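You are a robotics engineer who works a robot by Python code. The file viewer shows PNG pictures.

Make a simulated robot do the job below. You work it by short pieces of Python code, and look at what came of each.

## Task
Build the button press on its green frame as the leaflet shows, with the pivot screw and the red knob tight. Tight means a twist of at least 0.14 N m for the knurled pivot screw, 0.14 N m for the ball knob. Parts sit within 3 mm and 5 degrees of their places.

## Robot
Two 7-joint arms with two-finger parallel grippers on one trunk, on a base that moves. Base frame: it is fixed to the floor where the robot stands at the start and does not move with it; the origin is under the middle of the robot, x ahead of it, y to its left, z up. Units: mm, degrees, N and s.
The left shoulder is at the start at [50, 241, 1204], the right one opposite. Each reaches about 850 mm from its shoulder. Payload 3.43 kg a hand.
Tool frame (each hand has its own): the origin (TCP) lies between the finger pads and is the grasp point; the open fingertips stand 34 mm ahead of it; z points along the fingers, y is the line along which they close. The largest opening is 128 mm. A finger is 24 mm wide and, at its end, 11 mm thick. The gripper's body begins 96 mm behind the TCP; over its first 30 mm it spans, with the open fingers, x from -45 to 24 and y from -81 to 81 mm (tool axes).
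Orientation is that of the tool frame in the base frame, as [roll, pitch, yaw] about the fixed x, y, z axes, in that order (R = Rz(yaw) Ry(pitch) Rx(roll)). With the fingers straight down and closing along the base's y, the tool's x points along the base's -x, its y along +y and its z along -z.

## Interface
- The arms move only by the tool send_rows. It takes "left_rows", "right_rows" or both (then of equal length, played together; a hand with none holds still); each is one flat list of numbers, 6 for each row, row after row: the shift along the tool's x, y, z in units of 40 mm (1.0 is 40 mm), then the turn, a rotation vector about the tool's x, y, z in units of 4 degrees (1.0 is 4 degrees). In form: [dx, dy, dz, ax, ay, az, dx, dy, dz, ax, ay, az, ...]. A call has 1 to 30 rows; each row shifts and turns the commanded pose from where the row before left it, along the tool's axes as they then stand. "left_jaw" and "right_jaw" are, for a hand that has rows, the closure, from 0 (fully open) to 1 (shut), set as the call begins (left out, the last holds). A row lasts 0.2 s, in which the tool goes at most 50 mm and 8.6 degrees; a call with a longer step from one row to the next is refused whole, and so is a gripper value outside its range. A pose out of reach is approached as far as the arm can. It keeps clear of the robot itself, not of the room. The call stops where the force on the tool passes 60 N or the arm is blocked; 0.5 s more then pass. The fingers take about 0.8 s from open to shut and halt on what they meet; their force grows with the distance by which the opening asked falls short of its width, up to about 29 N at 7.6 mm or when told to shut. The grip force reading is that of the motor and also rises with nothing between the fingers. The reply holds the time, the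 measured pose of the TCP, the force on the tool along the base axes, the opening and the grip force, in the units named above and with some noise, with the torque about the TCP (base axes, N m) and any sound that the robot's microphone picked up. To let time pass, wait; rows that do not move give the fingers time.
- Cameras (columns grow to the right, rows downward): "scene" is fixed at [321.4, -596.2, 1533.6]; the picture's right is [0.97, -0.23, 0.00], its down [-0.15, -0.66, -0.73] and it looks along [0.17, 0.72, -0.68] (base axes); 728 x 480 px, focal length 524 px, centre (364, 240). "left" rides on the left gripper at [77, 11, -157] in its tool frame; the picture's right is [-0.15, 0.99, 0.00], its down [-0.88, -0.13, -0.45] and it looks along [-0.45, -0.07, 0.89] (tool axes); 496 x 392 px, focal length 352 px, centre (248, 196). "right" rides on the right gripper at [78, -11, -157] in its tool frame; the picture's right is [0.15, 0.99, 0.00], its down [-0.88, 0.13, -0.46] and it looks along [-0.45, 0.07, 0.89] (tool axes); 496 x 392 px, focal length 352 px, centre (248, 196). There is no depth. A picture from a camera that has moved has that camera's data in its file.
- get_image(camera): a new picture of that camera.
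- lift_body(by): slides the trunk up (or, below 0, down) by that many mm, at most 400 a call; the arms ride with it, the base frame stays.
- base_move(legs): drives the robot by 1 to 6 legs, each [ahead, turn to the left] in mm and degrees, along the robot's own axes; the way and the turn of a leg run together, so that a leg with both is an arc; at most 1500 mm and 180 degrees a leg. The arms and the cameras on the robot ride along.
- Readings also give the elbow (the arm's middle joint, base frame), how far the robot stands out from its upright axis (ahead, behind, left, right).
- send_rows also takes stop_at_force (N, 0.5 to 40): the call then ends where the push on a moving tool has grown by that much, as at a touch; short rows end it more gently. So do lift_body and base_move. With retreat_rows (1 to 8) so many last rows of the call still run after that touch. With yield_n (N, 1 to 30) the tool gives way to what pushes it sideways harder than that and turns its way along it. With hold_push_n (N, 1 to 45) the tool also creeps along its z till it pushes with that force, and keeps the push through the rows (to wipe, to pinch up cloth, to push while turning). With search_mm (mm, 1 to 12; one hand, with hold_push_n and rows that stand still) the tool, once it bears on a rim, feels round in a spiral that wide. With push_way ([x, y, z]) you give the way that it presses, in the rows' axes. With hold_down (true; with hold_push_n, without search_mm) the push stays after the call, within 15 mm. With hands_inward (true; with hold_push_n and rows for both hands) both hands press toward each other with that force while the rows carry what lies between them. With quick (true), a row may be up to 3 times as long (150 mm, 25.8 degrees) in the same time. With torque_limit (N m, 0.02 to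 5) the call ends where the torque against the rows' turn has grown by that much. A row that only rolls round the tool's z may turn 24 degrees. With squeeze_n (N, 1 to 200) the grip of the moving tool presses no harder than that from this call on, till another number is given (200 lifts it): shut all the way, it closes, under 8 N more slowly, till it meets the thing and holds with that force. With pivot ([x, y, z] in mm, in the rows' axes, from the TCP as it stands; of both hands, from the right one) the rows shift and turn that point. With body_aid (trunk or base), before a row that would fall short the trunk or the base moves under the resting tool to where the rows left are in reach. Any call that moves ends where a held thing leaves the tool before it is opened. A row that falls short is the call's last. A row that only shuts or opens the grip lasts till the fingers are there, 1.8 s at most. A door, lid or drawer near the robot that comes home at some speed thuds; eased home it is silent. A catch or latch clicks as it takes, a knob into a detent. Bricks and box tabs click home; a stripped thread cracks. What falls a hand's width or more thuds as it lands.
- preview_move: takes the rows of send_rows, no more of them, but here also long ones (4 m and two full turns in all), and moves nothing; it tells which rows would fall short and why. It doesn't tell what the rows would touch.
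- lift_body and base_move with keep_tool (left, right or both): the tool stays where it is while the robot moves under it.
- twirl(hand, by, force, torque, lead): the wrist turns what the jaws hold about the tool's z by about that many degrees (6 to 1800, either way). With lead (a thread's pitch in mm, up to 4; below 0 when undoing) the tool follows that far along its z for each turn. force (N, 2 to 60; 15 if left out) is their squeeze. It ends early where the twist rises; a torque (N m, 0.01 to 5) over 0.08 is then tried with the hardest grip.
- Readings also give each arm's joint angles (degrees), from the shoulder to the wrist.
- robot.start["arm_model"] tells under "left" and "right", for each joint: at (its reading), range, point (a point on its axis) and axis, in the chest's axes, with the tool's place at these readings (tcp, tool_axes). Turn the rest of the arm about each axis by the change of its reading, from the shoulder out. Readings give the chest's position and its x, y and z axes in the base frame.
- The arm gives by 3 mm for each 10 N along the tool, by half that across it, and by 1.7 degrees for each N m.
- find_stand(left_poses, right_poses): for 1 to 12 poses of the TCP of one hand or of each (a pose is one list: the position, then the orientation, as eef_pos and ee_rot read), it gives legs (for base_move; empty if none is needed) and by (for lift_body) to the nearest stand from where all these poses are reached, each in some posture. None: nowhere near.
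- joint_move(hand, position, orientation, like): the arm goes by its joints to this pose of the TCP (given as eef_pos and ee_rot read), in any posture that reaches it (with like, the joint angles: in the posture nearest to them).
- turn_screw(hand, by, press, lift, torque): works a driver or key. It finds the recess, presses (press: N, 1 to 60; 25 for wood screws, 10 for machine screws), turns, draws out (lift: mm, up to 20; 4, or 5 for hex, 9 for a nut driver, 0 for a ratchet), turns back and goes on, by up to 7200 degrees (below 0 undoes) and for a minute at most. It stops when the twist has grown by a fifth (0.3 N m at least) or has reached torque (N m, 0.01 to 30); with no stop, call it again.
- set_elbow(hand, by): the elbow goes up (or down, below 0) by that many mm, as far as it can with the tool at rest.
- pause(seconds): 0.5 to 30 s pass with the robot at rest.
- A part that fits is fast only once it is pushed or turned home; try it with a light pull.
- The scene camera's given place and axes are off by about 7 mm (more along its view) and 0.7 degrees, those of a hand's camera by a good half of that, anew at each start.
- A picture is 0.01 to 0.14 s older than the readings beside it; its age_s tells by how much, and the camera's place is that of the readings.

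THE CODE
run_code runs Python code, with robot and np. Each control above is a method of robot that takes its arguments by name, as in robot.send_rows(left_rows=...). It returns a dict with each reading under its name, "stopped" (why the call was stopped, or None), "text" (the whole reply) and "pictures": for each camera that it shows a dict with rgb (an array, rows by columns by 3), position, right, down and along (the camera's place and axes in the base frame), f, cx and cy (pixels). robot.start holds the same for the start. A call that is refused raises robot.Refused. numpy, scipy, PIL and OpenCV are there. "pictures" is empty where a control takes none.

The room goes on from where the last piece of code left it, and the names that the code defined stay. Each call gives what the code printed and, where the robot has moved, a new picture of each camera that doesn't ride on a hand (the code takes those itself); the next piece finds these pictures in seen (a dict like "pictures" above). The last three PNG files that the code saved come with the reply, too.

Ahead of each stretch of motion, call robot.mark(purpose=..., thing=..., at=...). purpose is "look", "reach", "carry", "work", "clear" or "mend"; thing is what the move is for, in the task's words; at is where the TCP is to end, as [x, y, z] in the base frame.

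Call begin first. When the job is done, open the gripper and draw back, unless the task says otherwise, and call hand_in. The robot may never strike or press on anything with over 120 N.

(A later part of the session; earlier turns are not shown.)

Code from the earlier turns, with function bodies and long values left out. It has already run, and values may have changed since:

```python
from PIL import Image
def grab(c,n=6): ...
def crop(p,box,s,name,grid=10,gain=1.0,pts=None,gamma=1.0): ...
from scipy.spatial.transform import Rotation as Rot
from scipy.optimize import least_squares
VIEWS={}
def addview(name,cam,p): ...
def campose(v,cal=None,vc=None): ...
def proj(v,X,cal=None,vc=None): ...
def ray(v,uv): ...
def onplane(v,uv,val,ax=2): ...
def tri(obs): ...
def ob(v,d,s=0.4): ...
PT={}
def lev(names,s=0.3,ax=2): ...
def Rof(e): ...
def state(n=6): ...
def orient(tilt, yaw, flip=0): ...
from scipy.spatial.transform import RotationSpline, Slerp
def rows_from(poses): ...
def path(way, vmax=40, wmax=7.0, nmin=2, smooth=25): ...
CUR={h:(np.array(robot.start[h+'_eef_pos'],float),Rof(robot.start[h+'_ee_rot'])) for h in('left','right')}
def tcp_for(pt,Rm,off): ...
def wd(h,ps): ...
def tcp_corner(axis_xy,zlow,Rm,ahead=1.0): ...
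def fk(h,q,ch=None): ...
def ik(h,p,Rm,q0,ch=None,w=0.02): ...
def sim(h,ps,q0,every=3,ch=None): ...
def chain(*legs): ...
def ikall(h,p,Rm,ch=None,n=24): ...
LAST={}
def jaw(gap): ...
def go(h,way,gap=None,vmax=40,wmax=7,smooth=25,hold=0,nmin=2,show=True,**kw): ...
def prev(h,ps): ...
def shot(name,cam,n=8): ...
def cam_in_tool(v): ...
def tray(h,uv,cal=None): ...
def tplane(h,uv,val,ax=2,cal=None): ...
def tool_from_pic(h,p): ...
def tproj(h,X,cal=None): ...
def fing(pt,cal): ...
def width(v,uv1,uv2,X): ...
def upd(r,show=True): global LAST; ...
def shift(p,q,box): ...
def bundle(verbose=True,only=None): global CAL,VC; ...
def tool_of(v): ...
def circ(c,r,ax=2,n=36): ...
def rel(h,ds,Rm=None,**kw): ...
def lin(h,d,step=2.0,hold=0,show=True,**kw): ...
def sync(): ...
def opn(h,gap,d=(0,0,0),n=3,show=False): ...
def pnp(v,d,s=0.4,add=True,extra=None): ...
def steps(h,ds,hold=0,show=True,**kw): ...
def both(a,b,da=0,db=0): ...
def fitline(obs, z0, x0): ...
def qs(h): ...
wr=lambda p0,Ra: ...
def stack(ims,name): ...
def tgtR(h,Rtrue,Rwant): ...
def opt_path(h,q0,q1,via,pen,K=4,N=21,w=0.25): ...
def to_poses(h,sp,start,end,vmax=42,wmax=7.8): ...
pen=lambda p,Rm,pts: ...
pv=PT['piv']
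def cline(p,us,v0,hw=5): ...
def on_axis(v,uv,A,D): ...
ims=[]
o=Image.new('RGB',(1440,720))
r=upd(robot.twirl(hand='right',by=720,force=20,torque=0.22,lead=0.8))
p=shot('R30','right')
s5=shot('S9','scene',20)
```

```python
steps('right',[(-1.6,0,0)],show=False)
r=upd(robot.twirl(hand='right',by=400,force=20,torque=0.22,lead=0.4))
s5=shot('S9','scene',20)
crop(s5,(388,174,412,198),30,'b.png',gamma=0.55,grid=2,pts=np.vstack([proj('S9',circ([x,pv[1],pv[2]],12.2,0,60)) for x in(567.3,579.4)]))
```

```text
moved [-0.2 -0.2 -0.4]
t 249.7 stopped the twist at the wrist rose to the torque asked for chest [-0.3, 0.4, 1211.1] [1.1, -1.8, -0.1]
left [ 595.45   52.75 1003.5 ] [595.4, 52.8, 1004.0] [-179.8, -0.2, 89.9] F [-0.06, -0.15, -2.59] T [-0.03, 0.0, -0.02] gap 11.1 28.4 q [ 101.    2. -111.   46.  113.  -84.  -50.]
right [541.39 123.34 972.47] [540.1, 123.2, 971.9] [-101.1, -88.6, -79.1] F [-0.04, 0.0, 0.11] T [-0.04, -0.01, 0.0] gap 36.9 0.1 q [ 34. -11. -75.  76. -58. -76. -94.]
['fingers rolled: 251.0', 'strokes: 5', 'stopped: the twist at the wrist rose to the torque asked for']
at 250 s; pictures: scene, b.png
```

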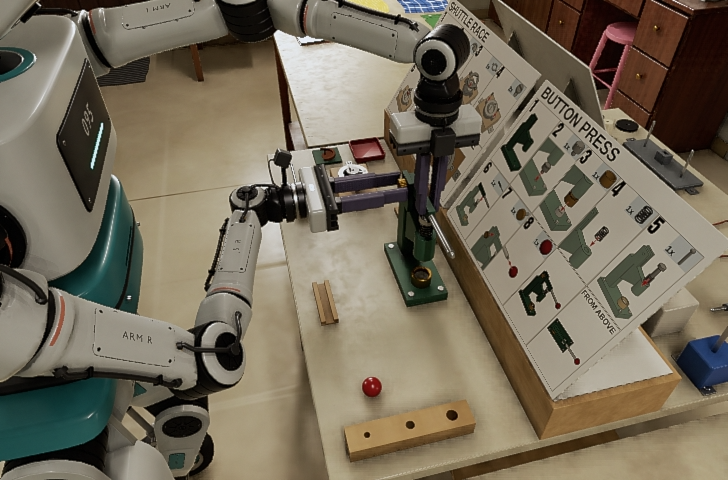

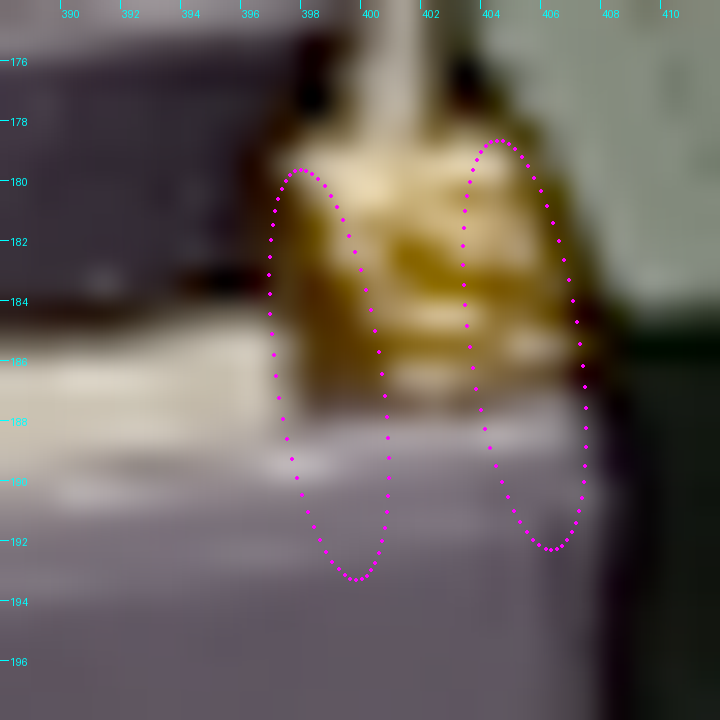

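```python
A=tri([('S0',(513,271.5)),('R25',(419.3,167.5)),('R12',(286.5,235.3))]);B=tri([('S0',(546,247)),('R25',(438,109))]);C=tri([('S0',(557.8,305.8)),('R12',(201,244))])
n=np.cross(B-A,C-A);n/=np.linalg.norm(n);print(A,B,C,n,'distance of knob axis',abs((np.array([595,-250,973])-A)@n))
print('stand edge',onplane('R12',(126,127),676,0))
print('stud',on_axis('R25',(490,160.5),np.array([595.3,0,972.8]),np.array([0,1.,0])))
CH=np.array(LAST['chest position'],float);q0=qs('right');p0,Ra=CUR['right']
DZ=120
Rv=orient(0,-10);gb=PT['ball']+[0,0,23.0];Pa=gb+[0,0,28+DZ]
Pb=p0-Ra[:,2]*32
qb,e=ik('right',Pb,Ra,q0)
q1,e=ik('right',Pa,Rv,np.array([85,35,-85,100,-100,90,-105.]));print(q1,e)
pen=lambda p,Rm,pts:[max(0,(p+Rm[:,2]*36)[0]-548),max(0,258-pts[5][0])*.5,max(0,930-p[2]),max(0,230-pts[3][0])*.3*(pts[3][1]>-330)]
sp=opt_path('right',qb,q1,[Pb,[440,80,973],[425,-40,970],Pa],pen)
for s in np.linspace(0,1,8):
    p,Rm,pts_=fk('right',sp(s));print(np.round(p),'wrist',np.round(pts_[5]),'elb',np.round(pts_[3]),np.round(sp(s)))
ps=to_poses('right',sp,(Pb,Ra),(Pa,Rv),vmax=46,wmax=8.3)
a=[(p0,Ra),(p0-Ra[:,2]*10,Ra)]+ps;print(len(a))
prev('right',a)
ch2=CH-[0,0,DZ]
Rk=orient(90,90,180);Pk=np.array([595.3,-125,972.])
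b=path([(gb,Rv),(gb+[0,0,60],Rv),(np.array([560,-150,950.]),Slerp([0,1],Rot.from_matrix([Rv,Rk]))(0.7).as_matrix()),(Pk,Rk)])
sim('right',b,q1,3,ch2)
```

```text
[700.52 -78.44 923.58] [735.4  -93.55 983.39] [ 716.46 -179.87  950.18] [ 0.86  0.   -0.5 ] distance of knob axis 116.72608287332527
stand edge [ 676.   -286.98  866.66]
stud (array([595.3 , -70.59, 972.8 ]), array([-0.03,  0.  , -0.1 ]))
[  84.17   37.51  -84.46  103.37  -94.04   92.99 -104.47] 0.0006936005348975821
[509. 124. 973.] wrist [273. 125. 973.] elb [ 210. -168.  955.] [ 31. -10. -77.  81. -60. -80. -96.]
[514. 127. 973.] wrist [299.  37. 936.] elb [ 235. -255.  962.] [ 36.   6. -83.  89. -65. -58. -97.]
[515. 127. 970.] wrist [347. -36. 941.] elb [ 257. -318.  993.] [ 43.  18. -84.  92. -69. -34. -98.]
[506. 123. 970.] wrist [396. -86. 980.] elb [ 276. -357. 1033.] [ 51.  26. -84.  94. -72.  -9. -99.]
[480. 108. 973.] wrist [ 430. -112. 1042.] elb [ 293. -378. 1075.] [  60.   30.  -83.   97.  -76.   17. -101.]
[445.  71. 974.] wrist [ 444. -119. 1113.] elb [ 307. -387. 1118.] [  69.   32.  -82.  100.  -80.   42. -102.]
[429.  -8. 968.] wrist [ 441. -122. 1174.] elb [ 314. -395. 1157.] [  78.   33.  -82.  103.  -86.   68. -103.]
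[ 449. -149.  965.] wrist [ 449. -149. 1201.] elb [ 307. -414. 1187.] [  84.   38.  -84.  103.  -94.   93. -104.]
28
every row is in reach
0 [ 449. -149.  817.] [  82.   37.  -86.  103.  -97.   90. -105.] elb [ 305. -413. 1054.] 0.0
3 [ 455. -149.  881.] [  87.   38.  -81.  100.  -88.   96. -105.] elb [ 307. -415. 1079.] 0.0
6 [ 484. -150.  900.] [  84.   38.  -75.   83.  -75.   95. -109.] elb [ 306. -415. 1069.] 0.0
9 [ 512. -150.  919.] [  81.   36.  -71.   67.  -64.   97. -109.] elb [ 310. -406. 1057.] 0.0
12 [ 541. -150.  938.] [  78.   33.  -66.   52.  -54.   98. -107.] elb [ 316. -393. 1043.] 0.0
15 [ 567. -145.  954.] [  74.   31.  -61.   43.  -44.   96. -101.] elb [ 317. -384. 1024.] 0.0
18 [ 588. -130.  968.] [ 66.  32. -55.  46. -34.  85. -92.] elb [ 303. -390.  992.] 0.0
20 [ 595. -125.  972.] [ 63.  32. -53.  49. -31.  81. -90.] elb [ 296. -393.  980.] 0.0
at 250 s; pictures: scene
```

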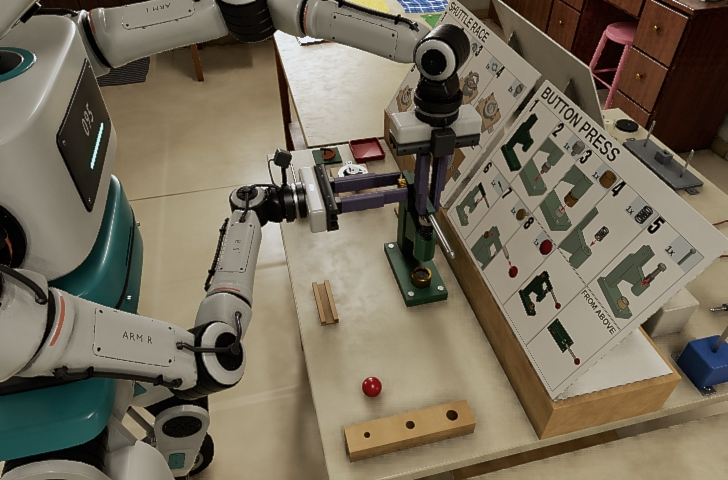

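```python
pen=lambda p,Rm,pts:[max(0,(p+Rm[:,2]*36)[0]-535)*.6,max(0,258-pts[5][0])*.5,max(0,930-p[2]),max(0,230-pts[3][0])*.3*(pts[3][1]>-330),max(0,p[0]-(500-(123-pts[5][1])*0.3))*.25*(p[1]>-50)]
sp=opt_path('right',qb,q1,[Pb,[450,100,973],[420,0,970],Pa],pen)
for s in np.linspace(0,1,8):
    p,Rm,pts_=fk('right',sp(s));print(np.round(p),'wrist',np.round(pts_[5]),'elb',np.round(pts_[3]),np.round(sp(s)))
ps=to_poses('right',sp,(Pb,Ra),(Pa,Rv),vmax=46,wmax=8.3)
p1,Rb=CUR['left'];Rw=orient(45,-45);Pw=np.array([450,95,1150.])
b=path([(p1,Rb),(p1+[0,0,50],Rb),(np.array([540,95,1120.]),orient(15,-75)),(Pw,Rw)],vmax=30,smooth=30)
a=[(p0,Ra),(p0-Ra[:,2]*8,Ra),(p0-Ra[:,2]*21,Ra)]+ps
print(len(a),len(b))
kw=both(a,b,0,len(a)-len(b));print(len(kw['right_rows'])/6,robot.preview_move(**kw)['text'])
```

```text
[509. 124. 973.] wrist [273. 125. 973.] elb [ 210. -168.  955.] [ 31. -10. -77.  81. -60. -80. -96.]
[485. 124. 972.] wrist [270.  34. 936.] elb [ 220. -262.  952.] [ 33.   8. -84.  93. -67. -60. -97.]
[465. 123. 967.] wrist [303. -46. 935.] elb [ 234. -335.  979.] [ 38.  21. -85. 100. -72. -36. -98.]
[448. 117. 966.] wrist [353. -99. 973.] elb [ 254. -379. 1022.] [ 47.  30. -84. 103. -76.  -9. -99.]
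[437.  97. 968.] wrist [ 400. -125. 1039.] elb [ 277. -398. 1069.] [  58.   34.  -82.  104.  -80.   17. -101.]
[428.  58. 970.] wrist [ 426. -129. 1114.] elb [ 298. -401. 1116.] [  68.   35.  -81.  105.  -83.   43. -102.]
[427. -14. 966.] wrist [ 435. -126. 1174.] elb [ 311. -399. 1156.] [  78.   34.  -81.  105.  -87.   68. -103.]
[ 449. -149.  965.] wrist [ 449. -149. 1201.] elb [ 307. -414. 1187.] [  84.   38.  -84.  103.  -94.   93. -104.]
29 14
28.0 right hand would fall short: row 23, 24, 25, 26, 27, 28 (row 23: joint 3, 5 at its end (1 is at the shoulder); short by 27.0 mm and 8.0 degrees; another posture of the arm reaches the last pose; with body_aid the robot looks for a place from which the rows are in reach)
at 250 s; pictures: scene
```

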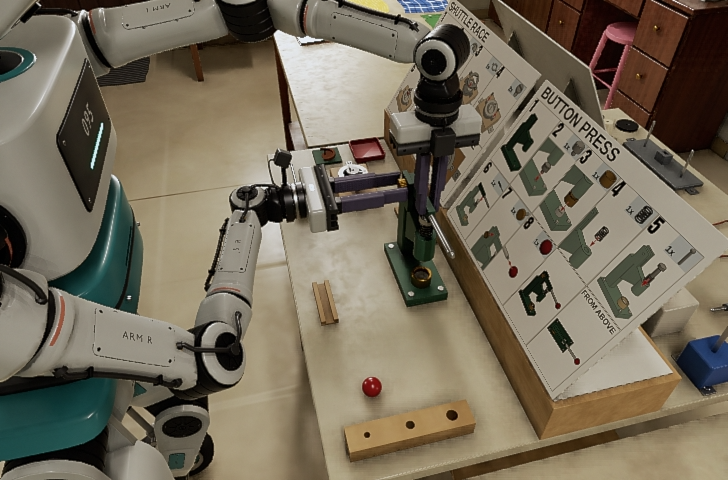

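```python
def ortho(M):u,_,vt=np.linalg.svd(M);return u@vt
cands={}
pen0=lambda p,Rm,pts:[max(0,(p+Rm[:,2]*36)[0]-548),max(0,258-pts[5][0])*.5,max(0,930-p[2]),max(0,230-pts[3][0])*.3*(pts[3][1]>-330)]
cands['first']=opt_path('right',qb,q1,[Pb,[440,80,973],[425,-40,970],Pa],pen0)
cands['linear']=lambda s:qb+(q1-qb)*s
cands['second']=sp
cands['mix']=lambda s:(cands['first'](s)+sp(s))/2
cands['mixlin']=lambda s:(cands['linear'](s)+sp(s))/2
PS={}
for k,f_ in cands.items():
    ps=to_poses('right',f_,(Pb,Ra),(Pa,Rv),vmax=48,wmax=8.4)
    a=[(p0,Ra),(p0-Ra[:,2]*13,Ra)]+ps;PS[k]=a
    ext=[(np.array([520,-125,1080.]),Rk),(np.array([520,-125,1080.]),Rk@Rot.from_euler('z',60,degrees=True).as_matrix())]
    print(k,len(a),robot.preview_move(right_rows=rows_from(a))['text'][:110].replace('\n',' '),'|',robot.preview_move(right_rows=rows_from(a+ext))['text'][:140].replace('\n',' '))
    print('  max y',max(p[1] for p,_ in a).round(),'max tip x',max((p+R_[:,2]*34)[0] for p,R_ in a[2:]).round())
```

```text
first 28 every row is in reach | every row is in reach
  max y 128.0 max tip x 546.0
linear 28 right hand would fall short: row 22, 23, 24, 25, 26, 27 (row 22: joint 3, 5 at its end (1 is at the shoulder); | right hand would fall short: row 22, 23, 24, 25, 26, 27, 28 (row 22: joint 3, 5 at its end (1 is at the shoulder); short by 20.0 mm and 4.0 
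  max y 235.0 max tip x 558.0
second 28 right hand would fall short: row 22, 23, 24, 25, 26, 27 (row 22: joint 3, 5 at its end (1 is at the shoulder); | right hand would fall short: row 22, 23, 24, 25, 26, 27, 28 (row 22: joint 3, 5 at its end (1 is at the shoulder); short by 25.0 mm and 8.0 
  max y 124.0 max tip x 543.0
mix 28 right hand would fall short: row 22, 23, 24, 25, 26, 27 (row 22: joint 3, 5 at its end (1 is at the shoulder); | right hand would fall short: row 22, 23, 24, 25, 26, 27, 28 (row 22: joint 3, 5 at its end (1 is at the shoulder); short by 27.0 mm and 8.0 
  max y 126.0 max tip x 543.0
mixlin 28 right hand would fall short: row 22, 23, 24, 25, 26, 27 (row 22: joint 3, 5 at its end (1 is at the shoulder); | right hand would fall short: row 22, 23, 24, 25, 26, 27, 28 (row 22: joint 3, 5 at its end (1 is at the shoulder); short by 23.0 mm and 6.0 
  max y 177.0 max tip x 545.0
at 250 s; pictures: scene
```

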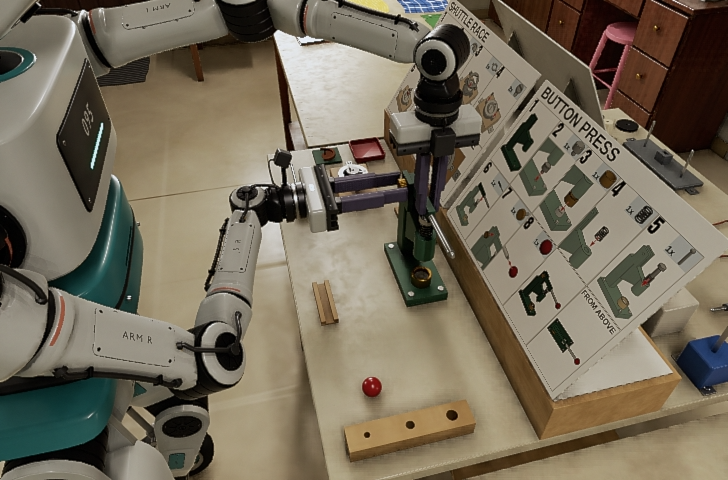

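```python
robot.mark(purpose='clear',thing='pivot screw and lever',at=list(map(float,Pb)))
a=path([(p0,Ra),(Pb,Ra)],vmax=16)
kw=dict(right_rows=rows_from(a));kw['left_rows']=[0.]*len(kw['right_rows'])
r=upd(robot.send_rows(**kw,left_jaw=jaw(40),right_jaw=jaw(52)))
p=shot('R31','right');crop(p,(150,60,496,260),4,'a.png',gamma=0.6)
s_=0.33;pe,Re,_=fk('right',sp(s_));Re=ortho(Re)
a=to_poses('right',lambda s:sp(s*s_),CUR['right'],(pe,Re),vmax=40,wmax=7)
p1,Rb=CUR['left']
b=path([(p1,Rb),(p1+[0,0,50],Rb),(np.array([540,95,1120.]),orient(15,-75)),(Pw,Rw)],vmax=34,smooth=30)
kw=both(a,b);t=robot.preview_move(**kw)['text'];print(len(a),len(b),t,r['left_finger_gap'])
if 'every row' in t and r['left_finger_gap']>30:
    robot.mark(purpose='reach',thing='red knob',at=list(map(float,gb)))
    r=upd(robot.send_rows(**kw))
    qa=qs('right')
    for s in np.linspace(0,1,7):
        p,Rm,pts_=fk('right',qa+(q1-qa)*s);print(np.round(p),'tip',np.round(p+Rm[:,2]*34),'wrist',np.round(pts_[5]),'elb',np.round(pts_[3]))
```

```text
t 250.9 stopped None chest [-0.3, -0.2, 1203.2] [1.1, -1.8, -0.1]
left [ 595.43   52.75 1003.35] [595.4, 52.8, 1003.8] [-179.8, -0.2, 89.9] F [0.6, 0.5, 0.1] T [-0.02, 0.03, 0.03] gap 39.6 0.1 q [ 102.    2. -111.   45.  113.  -84.  -50.]
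right [510.54 122.91 972.48] [509.4, 122.7, 972.1] [-101.6, -88.4, -78.6] F [0.2, -0.2, 0.1] T [0.02, -0.01, 0.01] gap 51.8 0.1 q [ 32. -10. -77.  82. -60. -80. -97.]
["left joints allow a turn about the tool's z of: [120.0, -230.0]", "right joints allow a turn about the tool's z of: [50.0, -110.0]"]
12 14 every row is in reach 39.6
t 253.9 stopped None chest [-0.8, -1.0, 1204.2] [1.1, -1.8, -0.1]
left [ 449.12   92.93 1147.88] [449.2, 92.7, 1147.3] [-180.0, 45.2, 134.8] F [-1.4, 0.0, -0.4] T [-0.01, -0.03, -0.03] gap 39.6 0.0 q [ 128.   55. -108.  128.   92.  -48.   33.]
right [458.17 122.88 966.17] [457.5, 123.0, 967.0] [79.8, -54.9, 151.5] F [0.0, -0.7, -0.7] T [0.0, 0.0, -0.03] gap 51.8 0.0 q [ 51.  25. -97. 102. -69. -36. -94.]
["left joints allow a turn about the tool's z of: [200.0, -140.0]", "right joints allow a turn about the tool's z of: [360.0, -100.0]"]
[457. 123. 972.] tip [478. 150. 976.] wrist [316. -65. 948.] elb [ 274. -352. 1027.]
[435. 142. 973.] tip [448. 174. 972.] wrist [351. -78. 981.] elb [ 287. -363. 1052.]
[417. 134. 958.] tip [422. 167. 949.] wrist [ 382.  -91. 1019.] elb [ 297. -373. 1079.]
[410.  96. 937.] tip [410. 125. 920.] wrist [ 408. -105. 1060.] elb [ 305. -384. 1106.]
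[417.  32. 924.] tip [416.  53. 898.] wrist [ 428. -119. 1105.] elb [ 308. -394. 1133.]
[434. -53. 931.] tip [432. -42. 899.] wrist [ 441. -134. 1152.] elb [ 309. -404. 1160.]
[ 449. -149.  965.] tip [ 449. -149.  931.] wrist [ 449. -149. 1201.] elb [ 307. -414. 1187.]
at 254 s; pictures: scene, a.png
```

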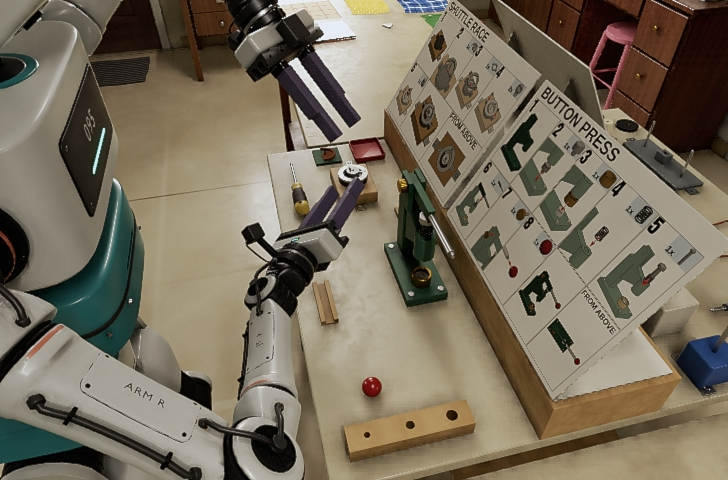

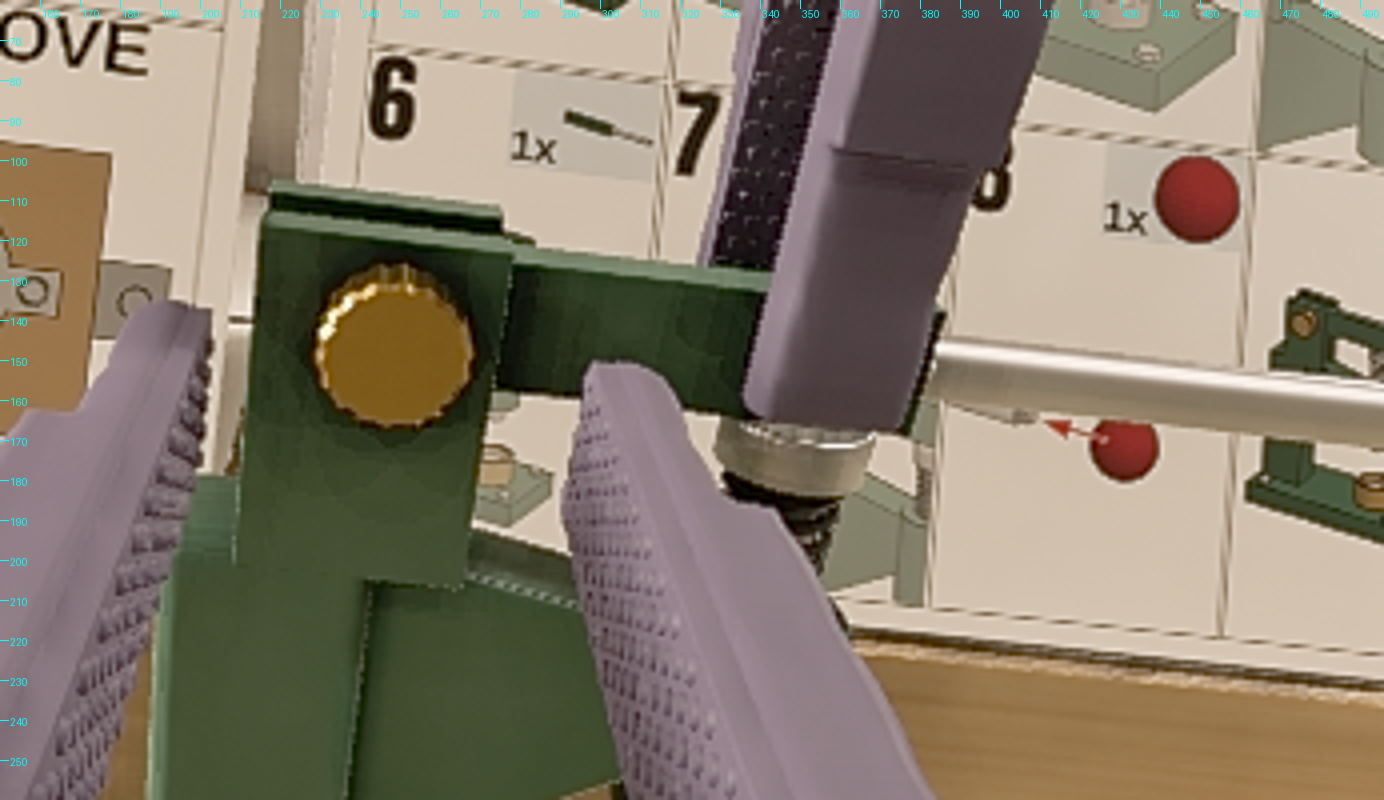

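```python
eul=[float(x) for x in Rot.from_matrix(Rv).as_euler('xyz',degrees=True)]
try:
    r=upd(robot.joint_move(hand='right',position=[float(x) for x in Pa],orientation=eul,like=[float(x) for x in q1]))
    if np.linalg.norm(CUR['right'][0]-Pa)<8:
        r=upd(robot.lift_body(by=-DZ))
        p=shot('R32','right');crop(p,(0,0,496,330),3,'a.png',grid=20,gamma=0.8,pts=[proj('R32',v) for v in PT.values()])
        p=shot('L18','left');crop(p,(0,0,496,330),3,'b.png',grid=20,gamma=0.8,pts=[proj('L18',v) for v in PT.values()])
except robot.Refused as e: print(e)
```

```text
t 257.5 stopped None chest [-0.3, -0.3, 1206.3] [1.1, -1.8, -0.1]
left [ 449.18   92.6  1148.3 ] [449.4, 92.7, 1147.2] [-180.0, 45.0, 134.7] F [0.3, 0.2, 0.5] T [0.0, 0.01, 0.01] gap 39.6 0.1 q [ 128.   55. -109.  128.   92.  -47.   33.]
right [ 448.61 -149.73  965.34] [447.8, -150.4, 965.3] [-179.9, -0.2, 170.0] F [0.0, 0.7, 0.2] T [0.02, 0.02, 0.02] gap 51.8 0.0 q [  84.   37.  -83.  103.  -94.   94. -104.]
t 259.5 stopped None chest [0.3, 0.6, 1084.5] [1.1, -1.8, -0.1]
left [ 448.92   92.9  1029.22] [449.5, 93.0, 1029.2] [-179.9, 45.1, 134.7] F [0.4, -0.3, -0.4] T [-0.02, 0.0, -0.02] gap 39.6 0.0 q [ 129.   55. -109.  128.   93.  -47.   32.]
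right [ 449.31 -149.24  845.81] [448.9, -149.4, 845.5] [-179.9, -0.1, 170.0] F [-0.2, -0.2, -0.6] T [0.01, -0.02, -0.01] gap 51.8 0.0 q [  84.   37.  -83.  103.  -94.   94. -104.]
at 260 s; pictures: scene, a.png, b.png
```

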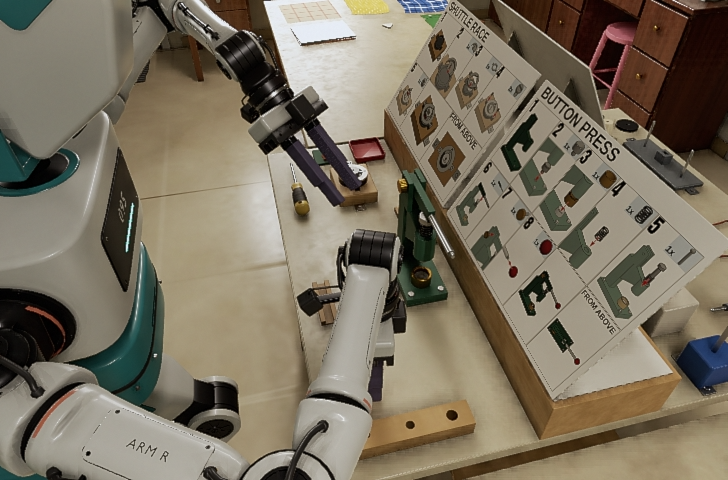

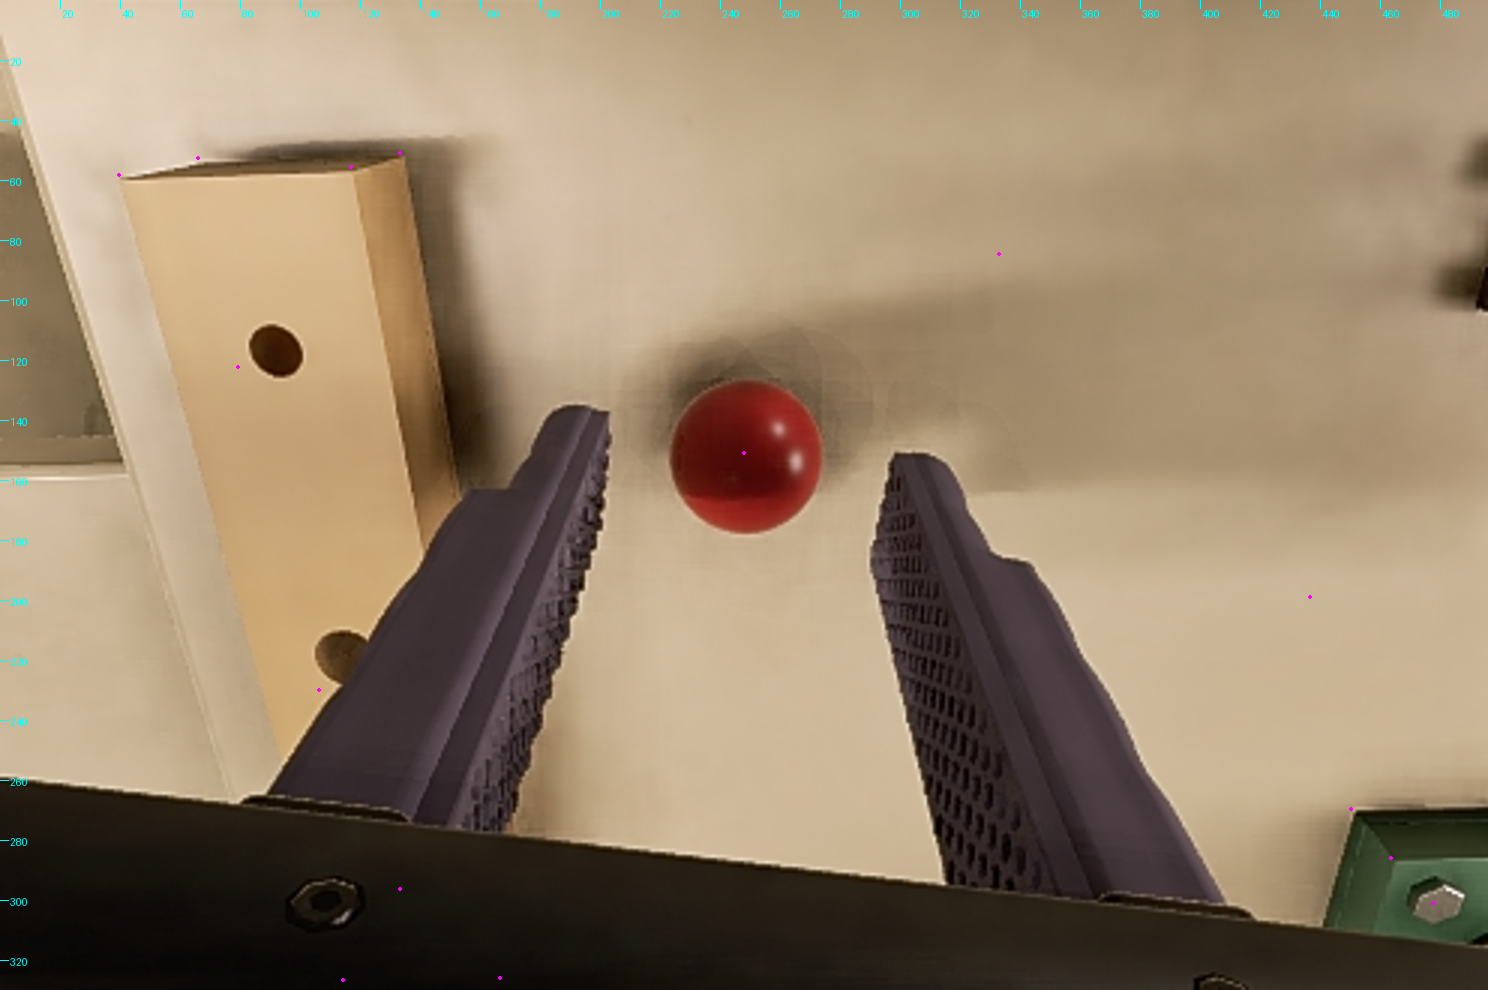

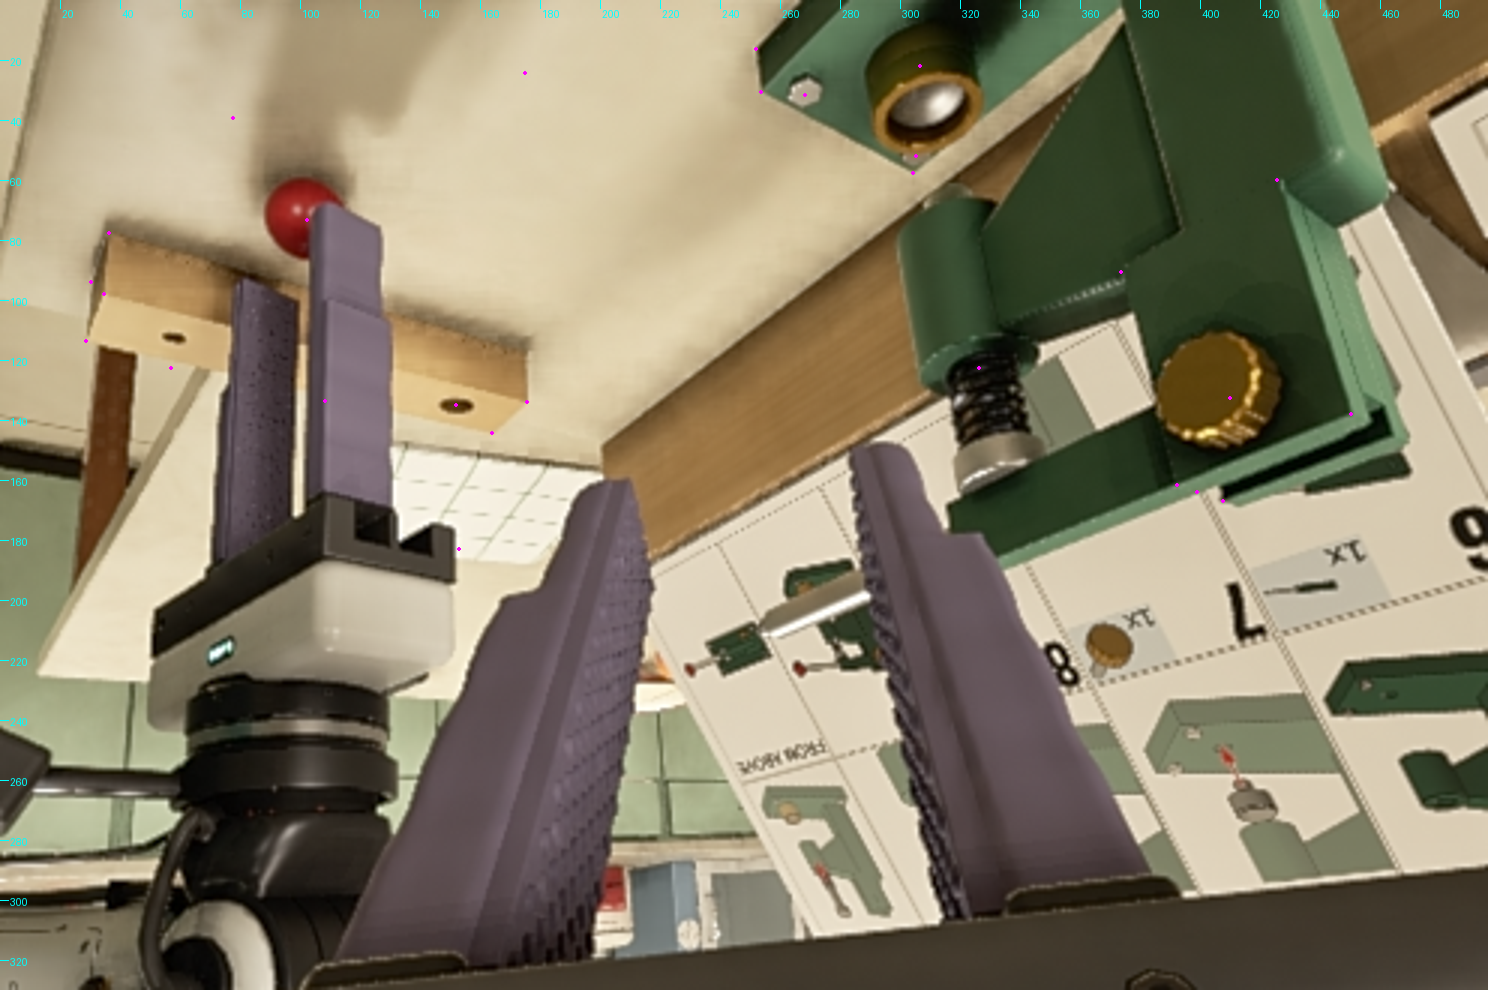

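```python
def ballfit(p,c0,r0,skip=None):
    # circle through the red/non-red edge
    f=p['f32'];red=(f[...,0]-f[...,1]*1.0)/(f[...,0]+f[...,1]+20)
    from scipy.ndimage import map_coordinates
    E=[]
    for a in np.radians(np.arange(0,360,6)):
        if skip and skip(np.degrees(a)): continue
        rr=np.arange(r0-5,r0+5,.1);x=c0[0]+rr*np.cos(a);y=c0[1]+rr*np.sin(a)
        g=map_coordinates(f[...,1],[y-.5,x-.5],order=1);d=np.abs(np.gradient(np.convolve(g,np.ones(7)/7,'same')))[6:-6];i=np.argmax(d)+6
        E.append((x[i],y[i]))
    E=np.array(E);s=least_squares(lambda x:np.hypot(E[:,0]-x[0],E[:,1]-x[1])-x[2],[c0[0],c0[1],r0],loss='cauchy',f_scale=.3)
    return s.x
c=ballfit(VIEWS['R32']['p'],(248.7,152.3),25.5);print(c)
tr,Rr_=pnp('R32',dict(rk2=(40,59.7),rk1=(118,57),rk1b=(134.7,52.3),ball=tuple(c[:2]),nfb=(451.3,270),nf=(464.3,286.3),bnf=(479,301)),0.5,add=False)
print(tr,np.degrees(Rot.from_matrix(Rr_@Rv.T).as_rotvec()))
d=gb-tr;print(d)
Rc=Rv@Rr_.T@CUR['right'][1]
rel('right',[d*[1,1,.5],d],Rm=Rc,vmax=12,smooth=5)
p=shot('R33','right');c=ballfit(p,(248,169),29);print(c,tproj('right',[0,0,23]),tplane('right',c[:2],23))
crop(p,(180,100,320,230),8,'a.png',pts=tproj('right',circ([0,0,23],16)))
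```

```text
[248.72 152.64  25.23]
R32 [-0.62 -0.64 -0.09 -0.02  0.01  0.08] {'rk2': [0.6, 0.1], 'rk1': [0.0, 0.1], 'rk1b': [-0.7, -0.2], 'ball': [-0.0, -0.7], 'nfb': [-0.1, 0.1], 'nf': [0.2, 0.3], 'bnf': [-0.1, 0.2]}
[ 449.13 -149.65  845.92] [0.02 0.12 0.02]
[ -0.28   0.37 -28.88]
t 260.9 stopped None chest [0.4, 0.6, 1084.5] [1.1, -1.8, -0.1]
left [ 449.1    92.79 1028.99] [449.7, 92.9, 1029.0] [180.0, 44.9, 134.7] F [-0.4, 0.5, 0.3] T [0.0, 0.02, -0.03] gap 39.6 0.1 q [ 129.   55. -109.  128.   93.  -47.   32.]
right [ 448.66 -148.27  815.74] [447.6, -148.1, 815.8] [-179.9, -0.2, 170.0] F [-0.2, 0.8, 0.3] T [-0.02, 0.0, -0.04] gap 51.8 0.0 q [  81.   37.  -85.  103.  -97.   92. -104.]
["right joints allow a turn about the tool's z of: [280.0, -60.0]"]
err [-0.36  0.6  -1.19] [-0.03  0.    0.  ]
[246.18 170.1   29.2 ] [247.89 170.29] [-0.02 -0.95 23.  ]
at 261 s; pictures: scene, a.png
```

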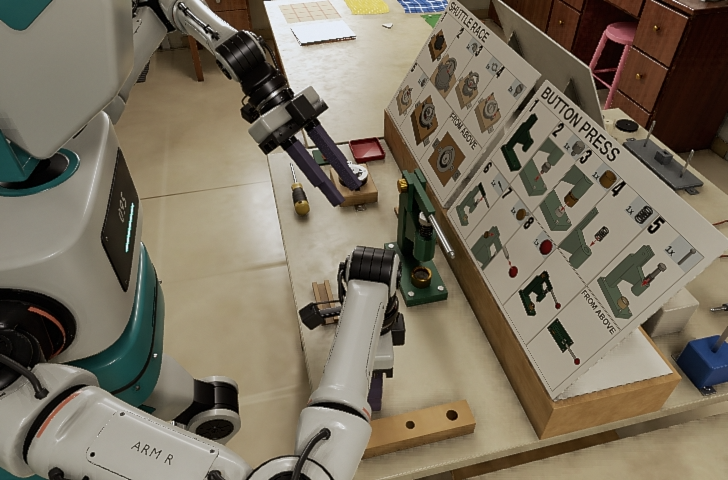

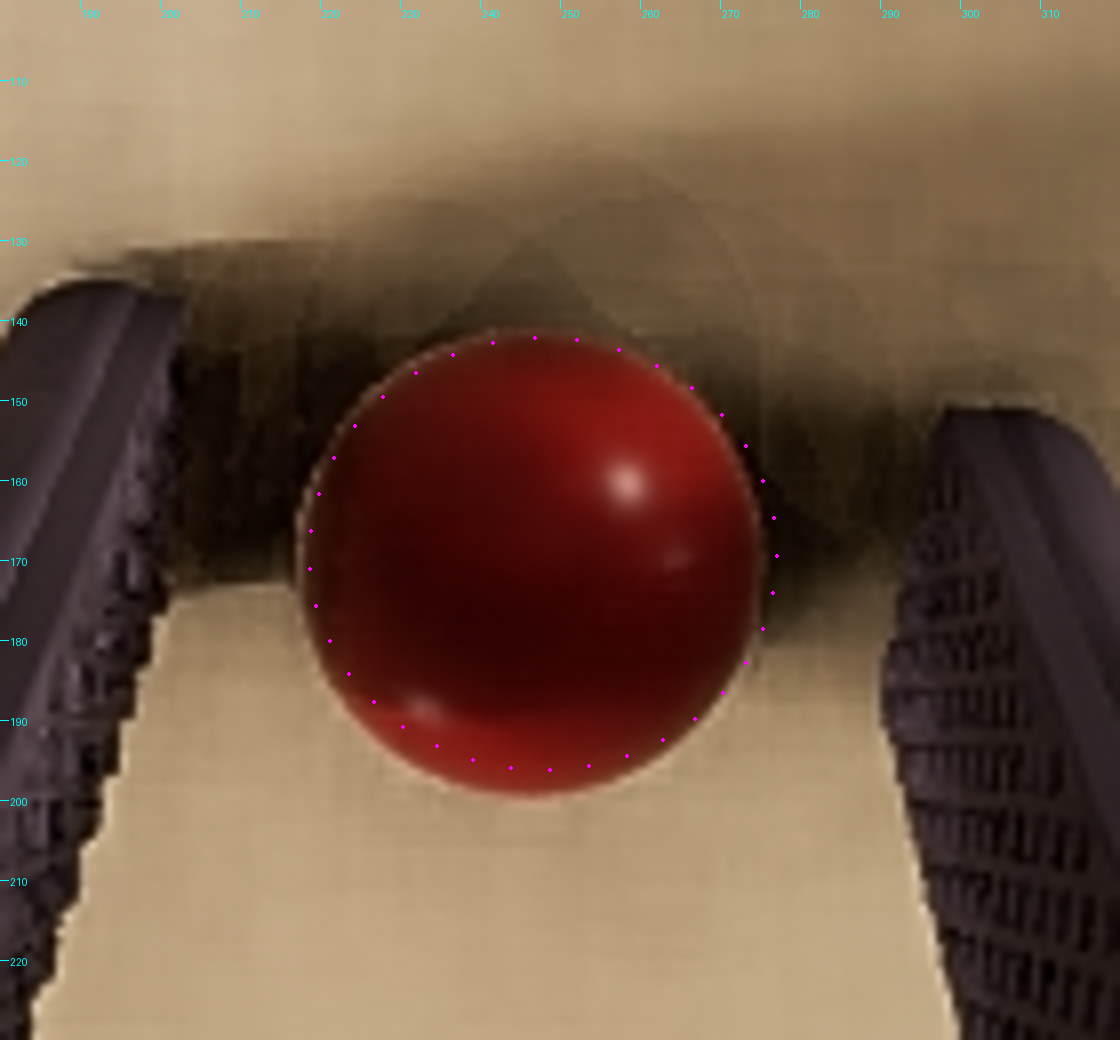

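```python
pR=shot('R34','right'); pL=shot('L19','left'); pS=shot('S10','scene')
crop(pR,(0,0,496,392),2,'a.png',grid=50)
crop(pL,(0,0,496,392),2,'b.png',grid=50)
crop(pS,(150,60,650,460),2,'c.png',grid=50)
print(PT)
```

```text
{'ball': array([ 448.85, -149.27,  794.04]), 'bff': array([624.23,  16.77, 804.46]), 'bnb': array([566.29, 150.79, 804.37]), 'bnf': array([566.1 ,  16.63, 804.44]), 'boss': array([595.24,  45.65, 920.17]), 'die': array([ 484.97, -234.33,  824.44]), 'hole': array([595.24,  45.61, 800.23]), 'ltip': array([ 409.38, -101.1 ,  800.4 ]), 'piv': array([579.38, 122.75, 972.78]), 'ring': array([481.9 , -29.84, 801.48]), 'screw': array([ 419.98, -234.02,  825.37]), 'spring': array([483.05,  41.79, 809.17]), 'c1': array([579.4 , 105.21, 988.21]), 'c1b': array([579.48, 146.22, 988.12]), 'c2': array([588.71, 105.24, 988.26]), 'c3': array([601.9 , 105.2 , 988.19]), 'ff': array([634.89,   6.11, 800.07]), 'lb1': array([404.17, 105.29, 807.78]), 'lb2': array([416.01, 105.15, 807.75]), 'lf1': array([404.15,  -4.23, 808.14]), 'lf2': array([415.7 ,  -4.34, 808.08]), 'nb': array([555.51, 165.28, 800.13]), 'nf': array([555.62,   5.9 , 800.17]), 'nfb': array([555.93,   6.08, 780.86]), 'rk1': array([ 390.26, -213.93,  810.02]), 'rk1b': array([ 390.28, -214.44,  780.53]), 'rk2': array([ 390.28, -253.8 ,  810.03]), 'rk2b': array([ 389.99, -253.81,  780.74]), 'rk3': array([ 579.74, -253.85,  809.97]), 'rk4': array([ 579.79, -214.23,  810.03]), 'ramhole': array([ 549.99, -234.17,  810.06]), 'ramtop': array([ 549.65, -233.95,  888.68]), 'cbb': array([579.38, 146.14, 926.62]), 'cfb': array([579.38, 104.69, 926.69])}
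at 261 s; pictures: a.png, b.png, c.png
```

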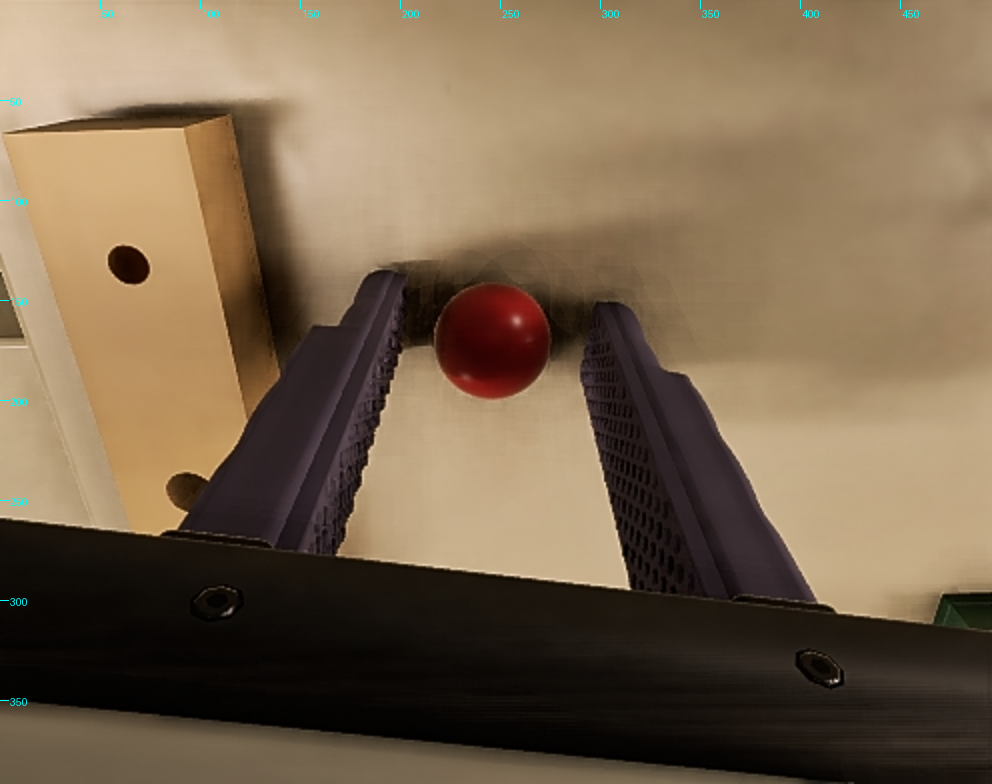

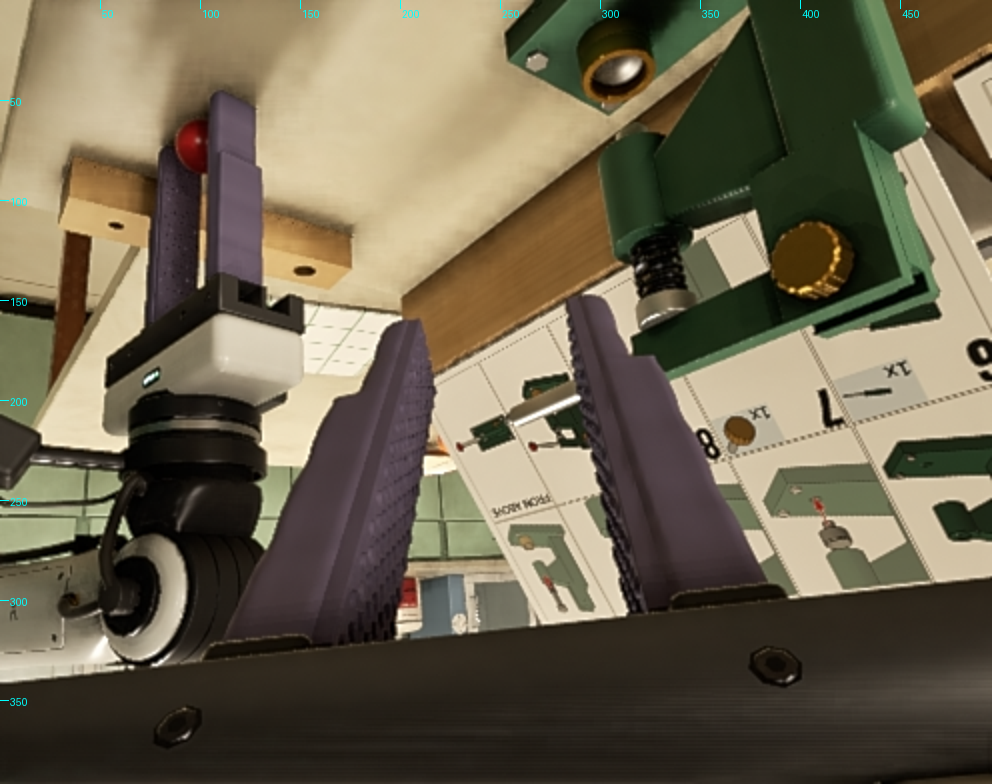

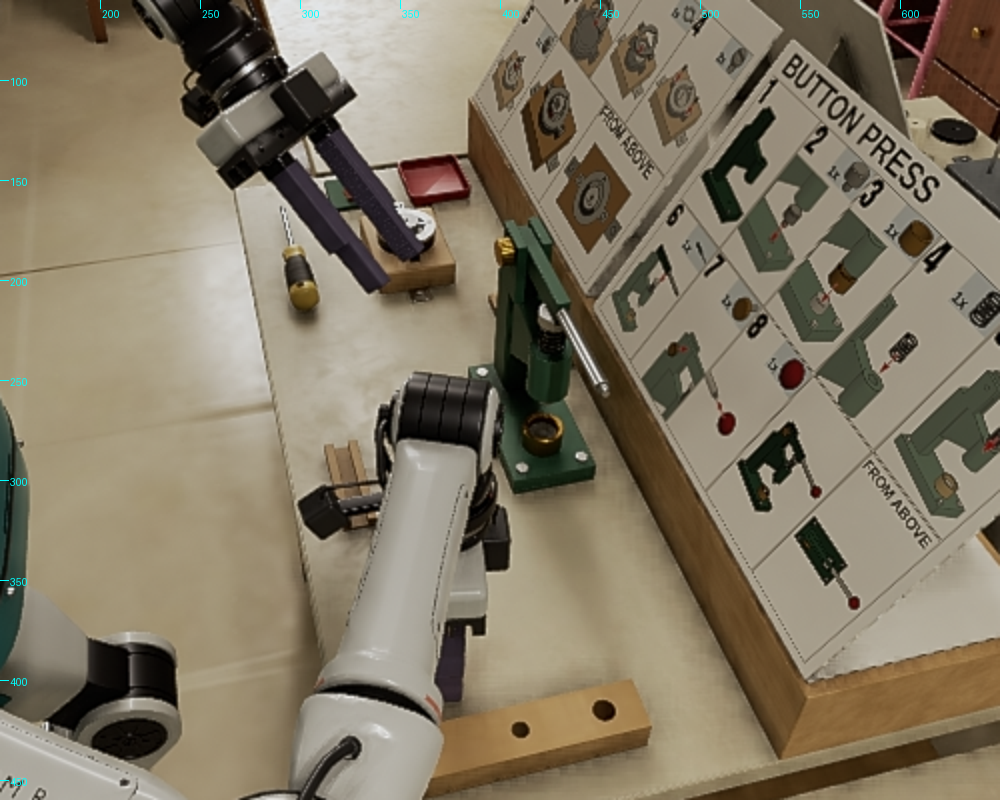

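```python
b=ballfit(pR,(246.3,170),29); print(b)
t,d=tray('right',b[:2]); d=d/np.linalg.norm(d)
for Rb in (15.5,16,16.5):
    dist=Rb/np.sin(np.arctan(b[2]/352.1)); print(Rb,t+d*dist)
print(tplane('right',b[:2],21.8))
a=crop(pL,(235,180,305,230),12,'a.png',grid=10,pts=proj('L19',np.array([[595.3,-70.6,972.8],[595.3,-62.5,972.8],[595.3,-40,972.8]])))
crop(pL,(290,60,490,200),5,'b.png',grid=10,gamma=.6,pts=proj('L19',np.array([PT[k] for k in ('c1','c1b','c2','c3','piv','boss','cbb','cfb')])))
crop(pS,(420,200,470,270),12,'c.png',grid=10,pts=proj('S10',np.array([[595.3,-70.6,972.8],[595.3,-62.5,972.8],[595.3,-40,972.8]])))
```

```text
[246.23 170.17  29.28]
15.5 [ 2.43 -1.2  17.04]
16 [ 0.11 -0.93 22.6 ]
16.5 [-2.22 -0.66 28.16]
[ 0.44 -0.97 21.8 ]
at 261 s; pictures: a.png, b.png, c.png
```

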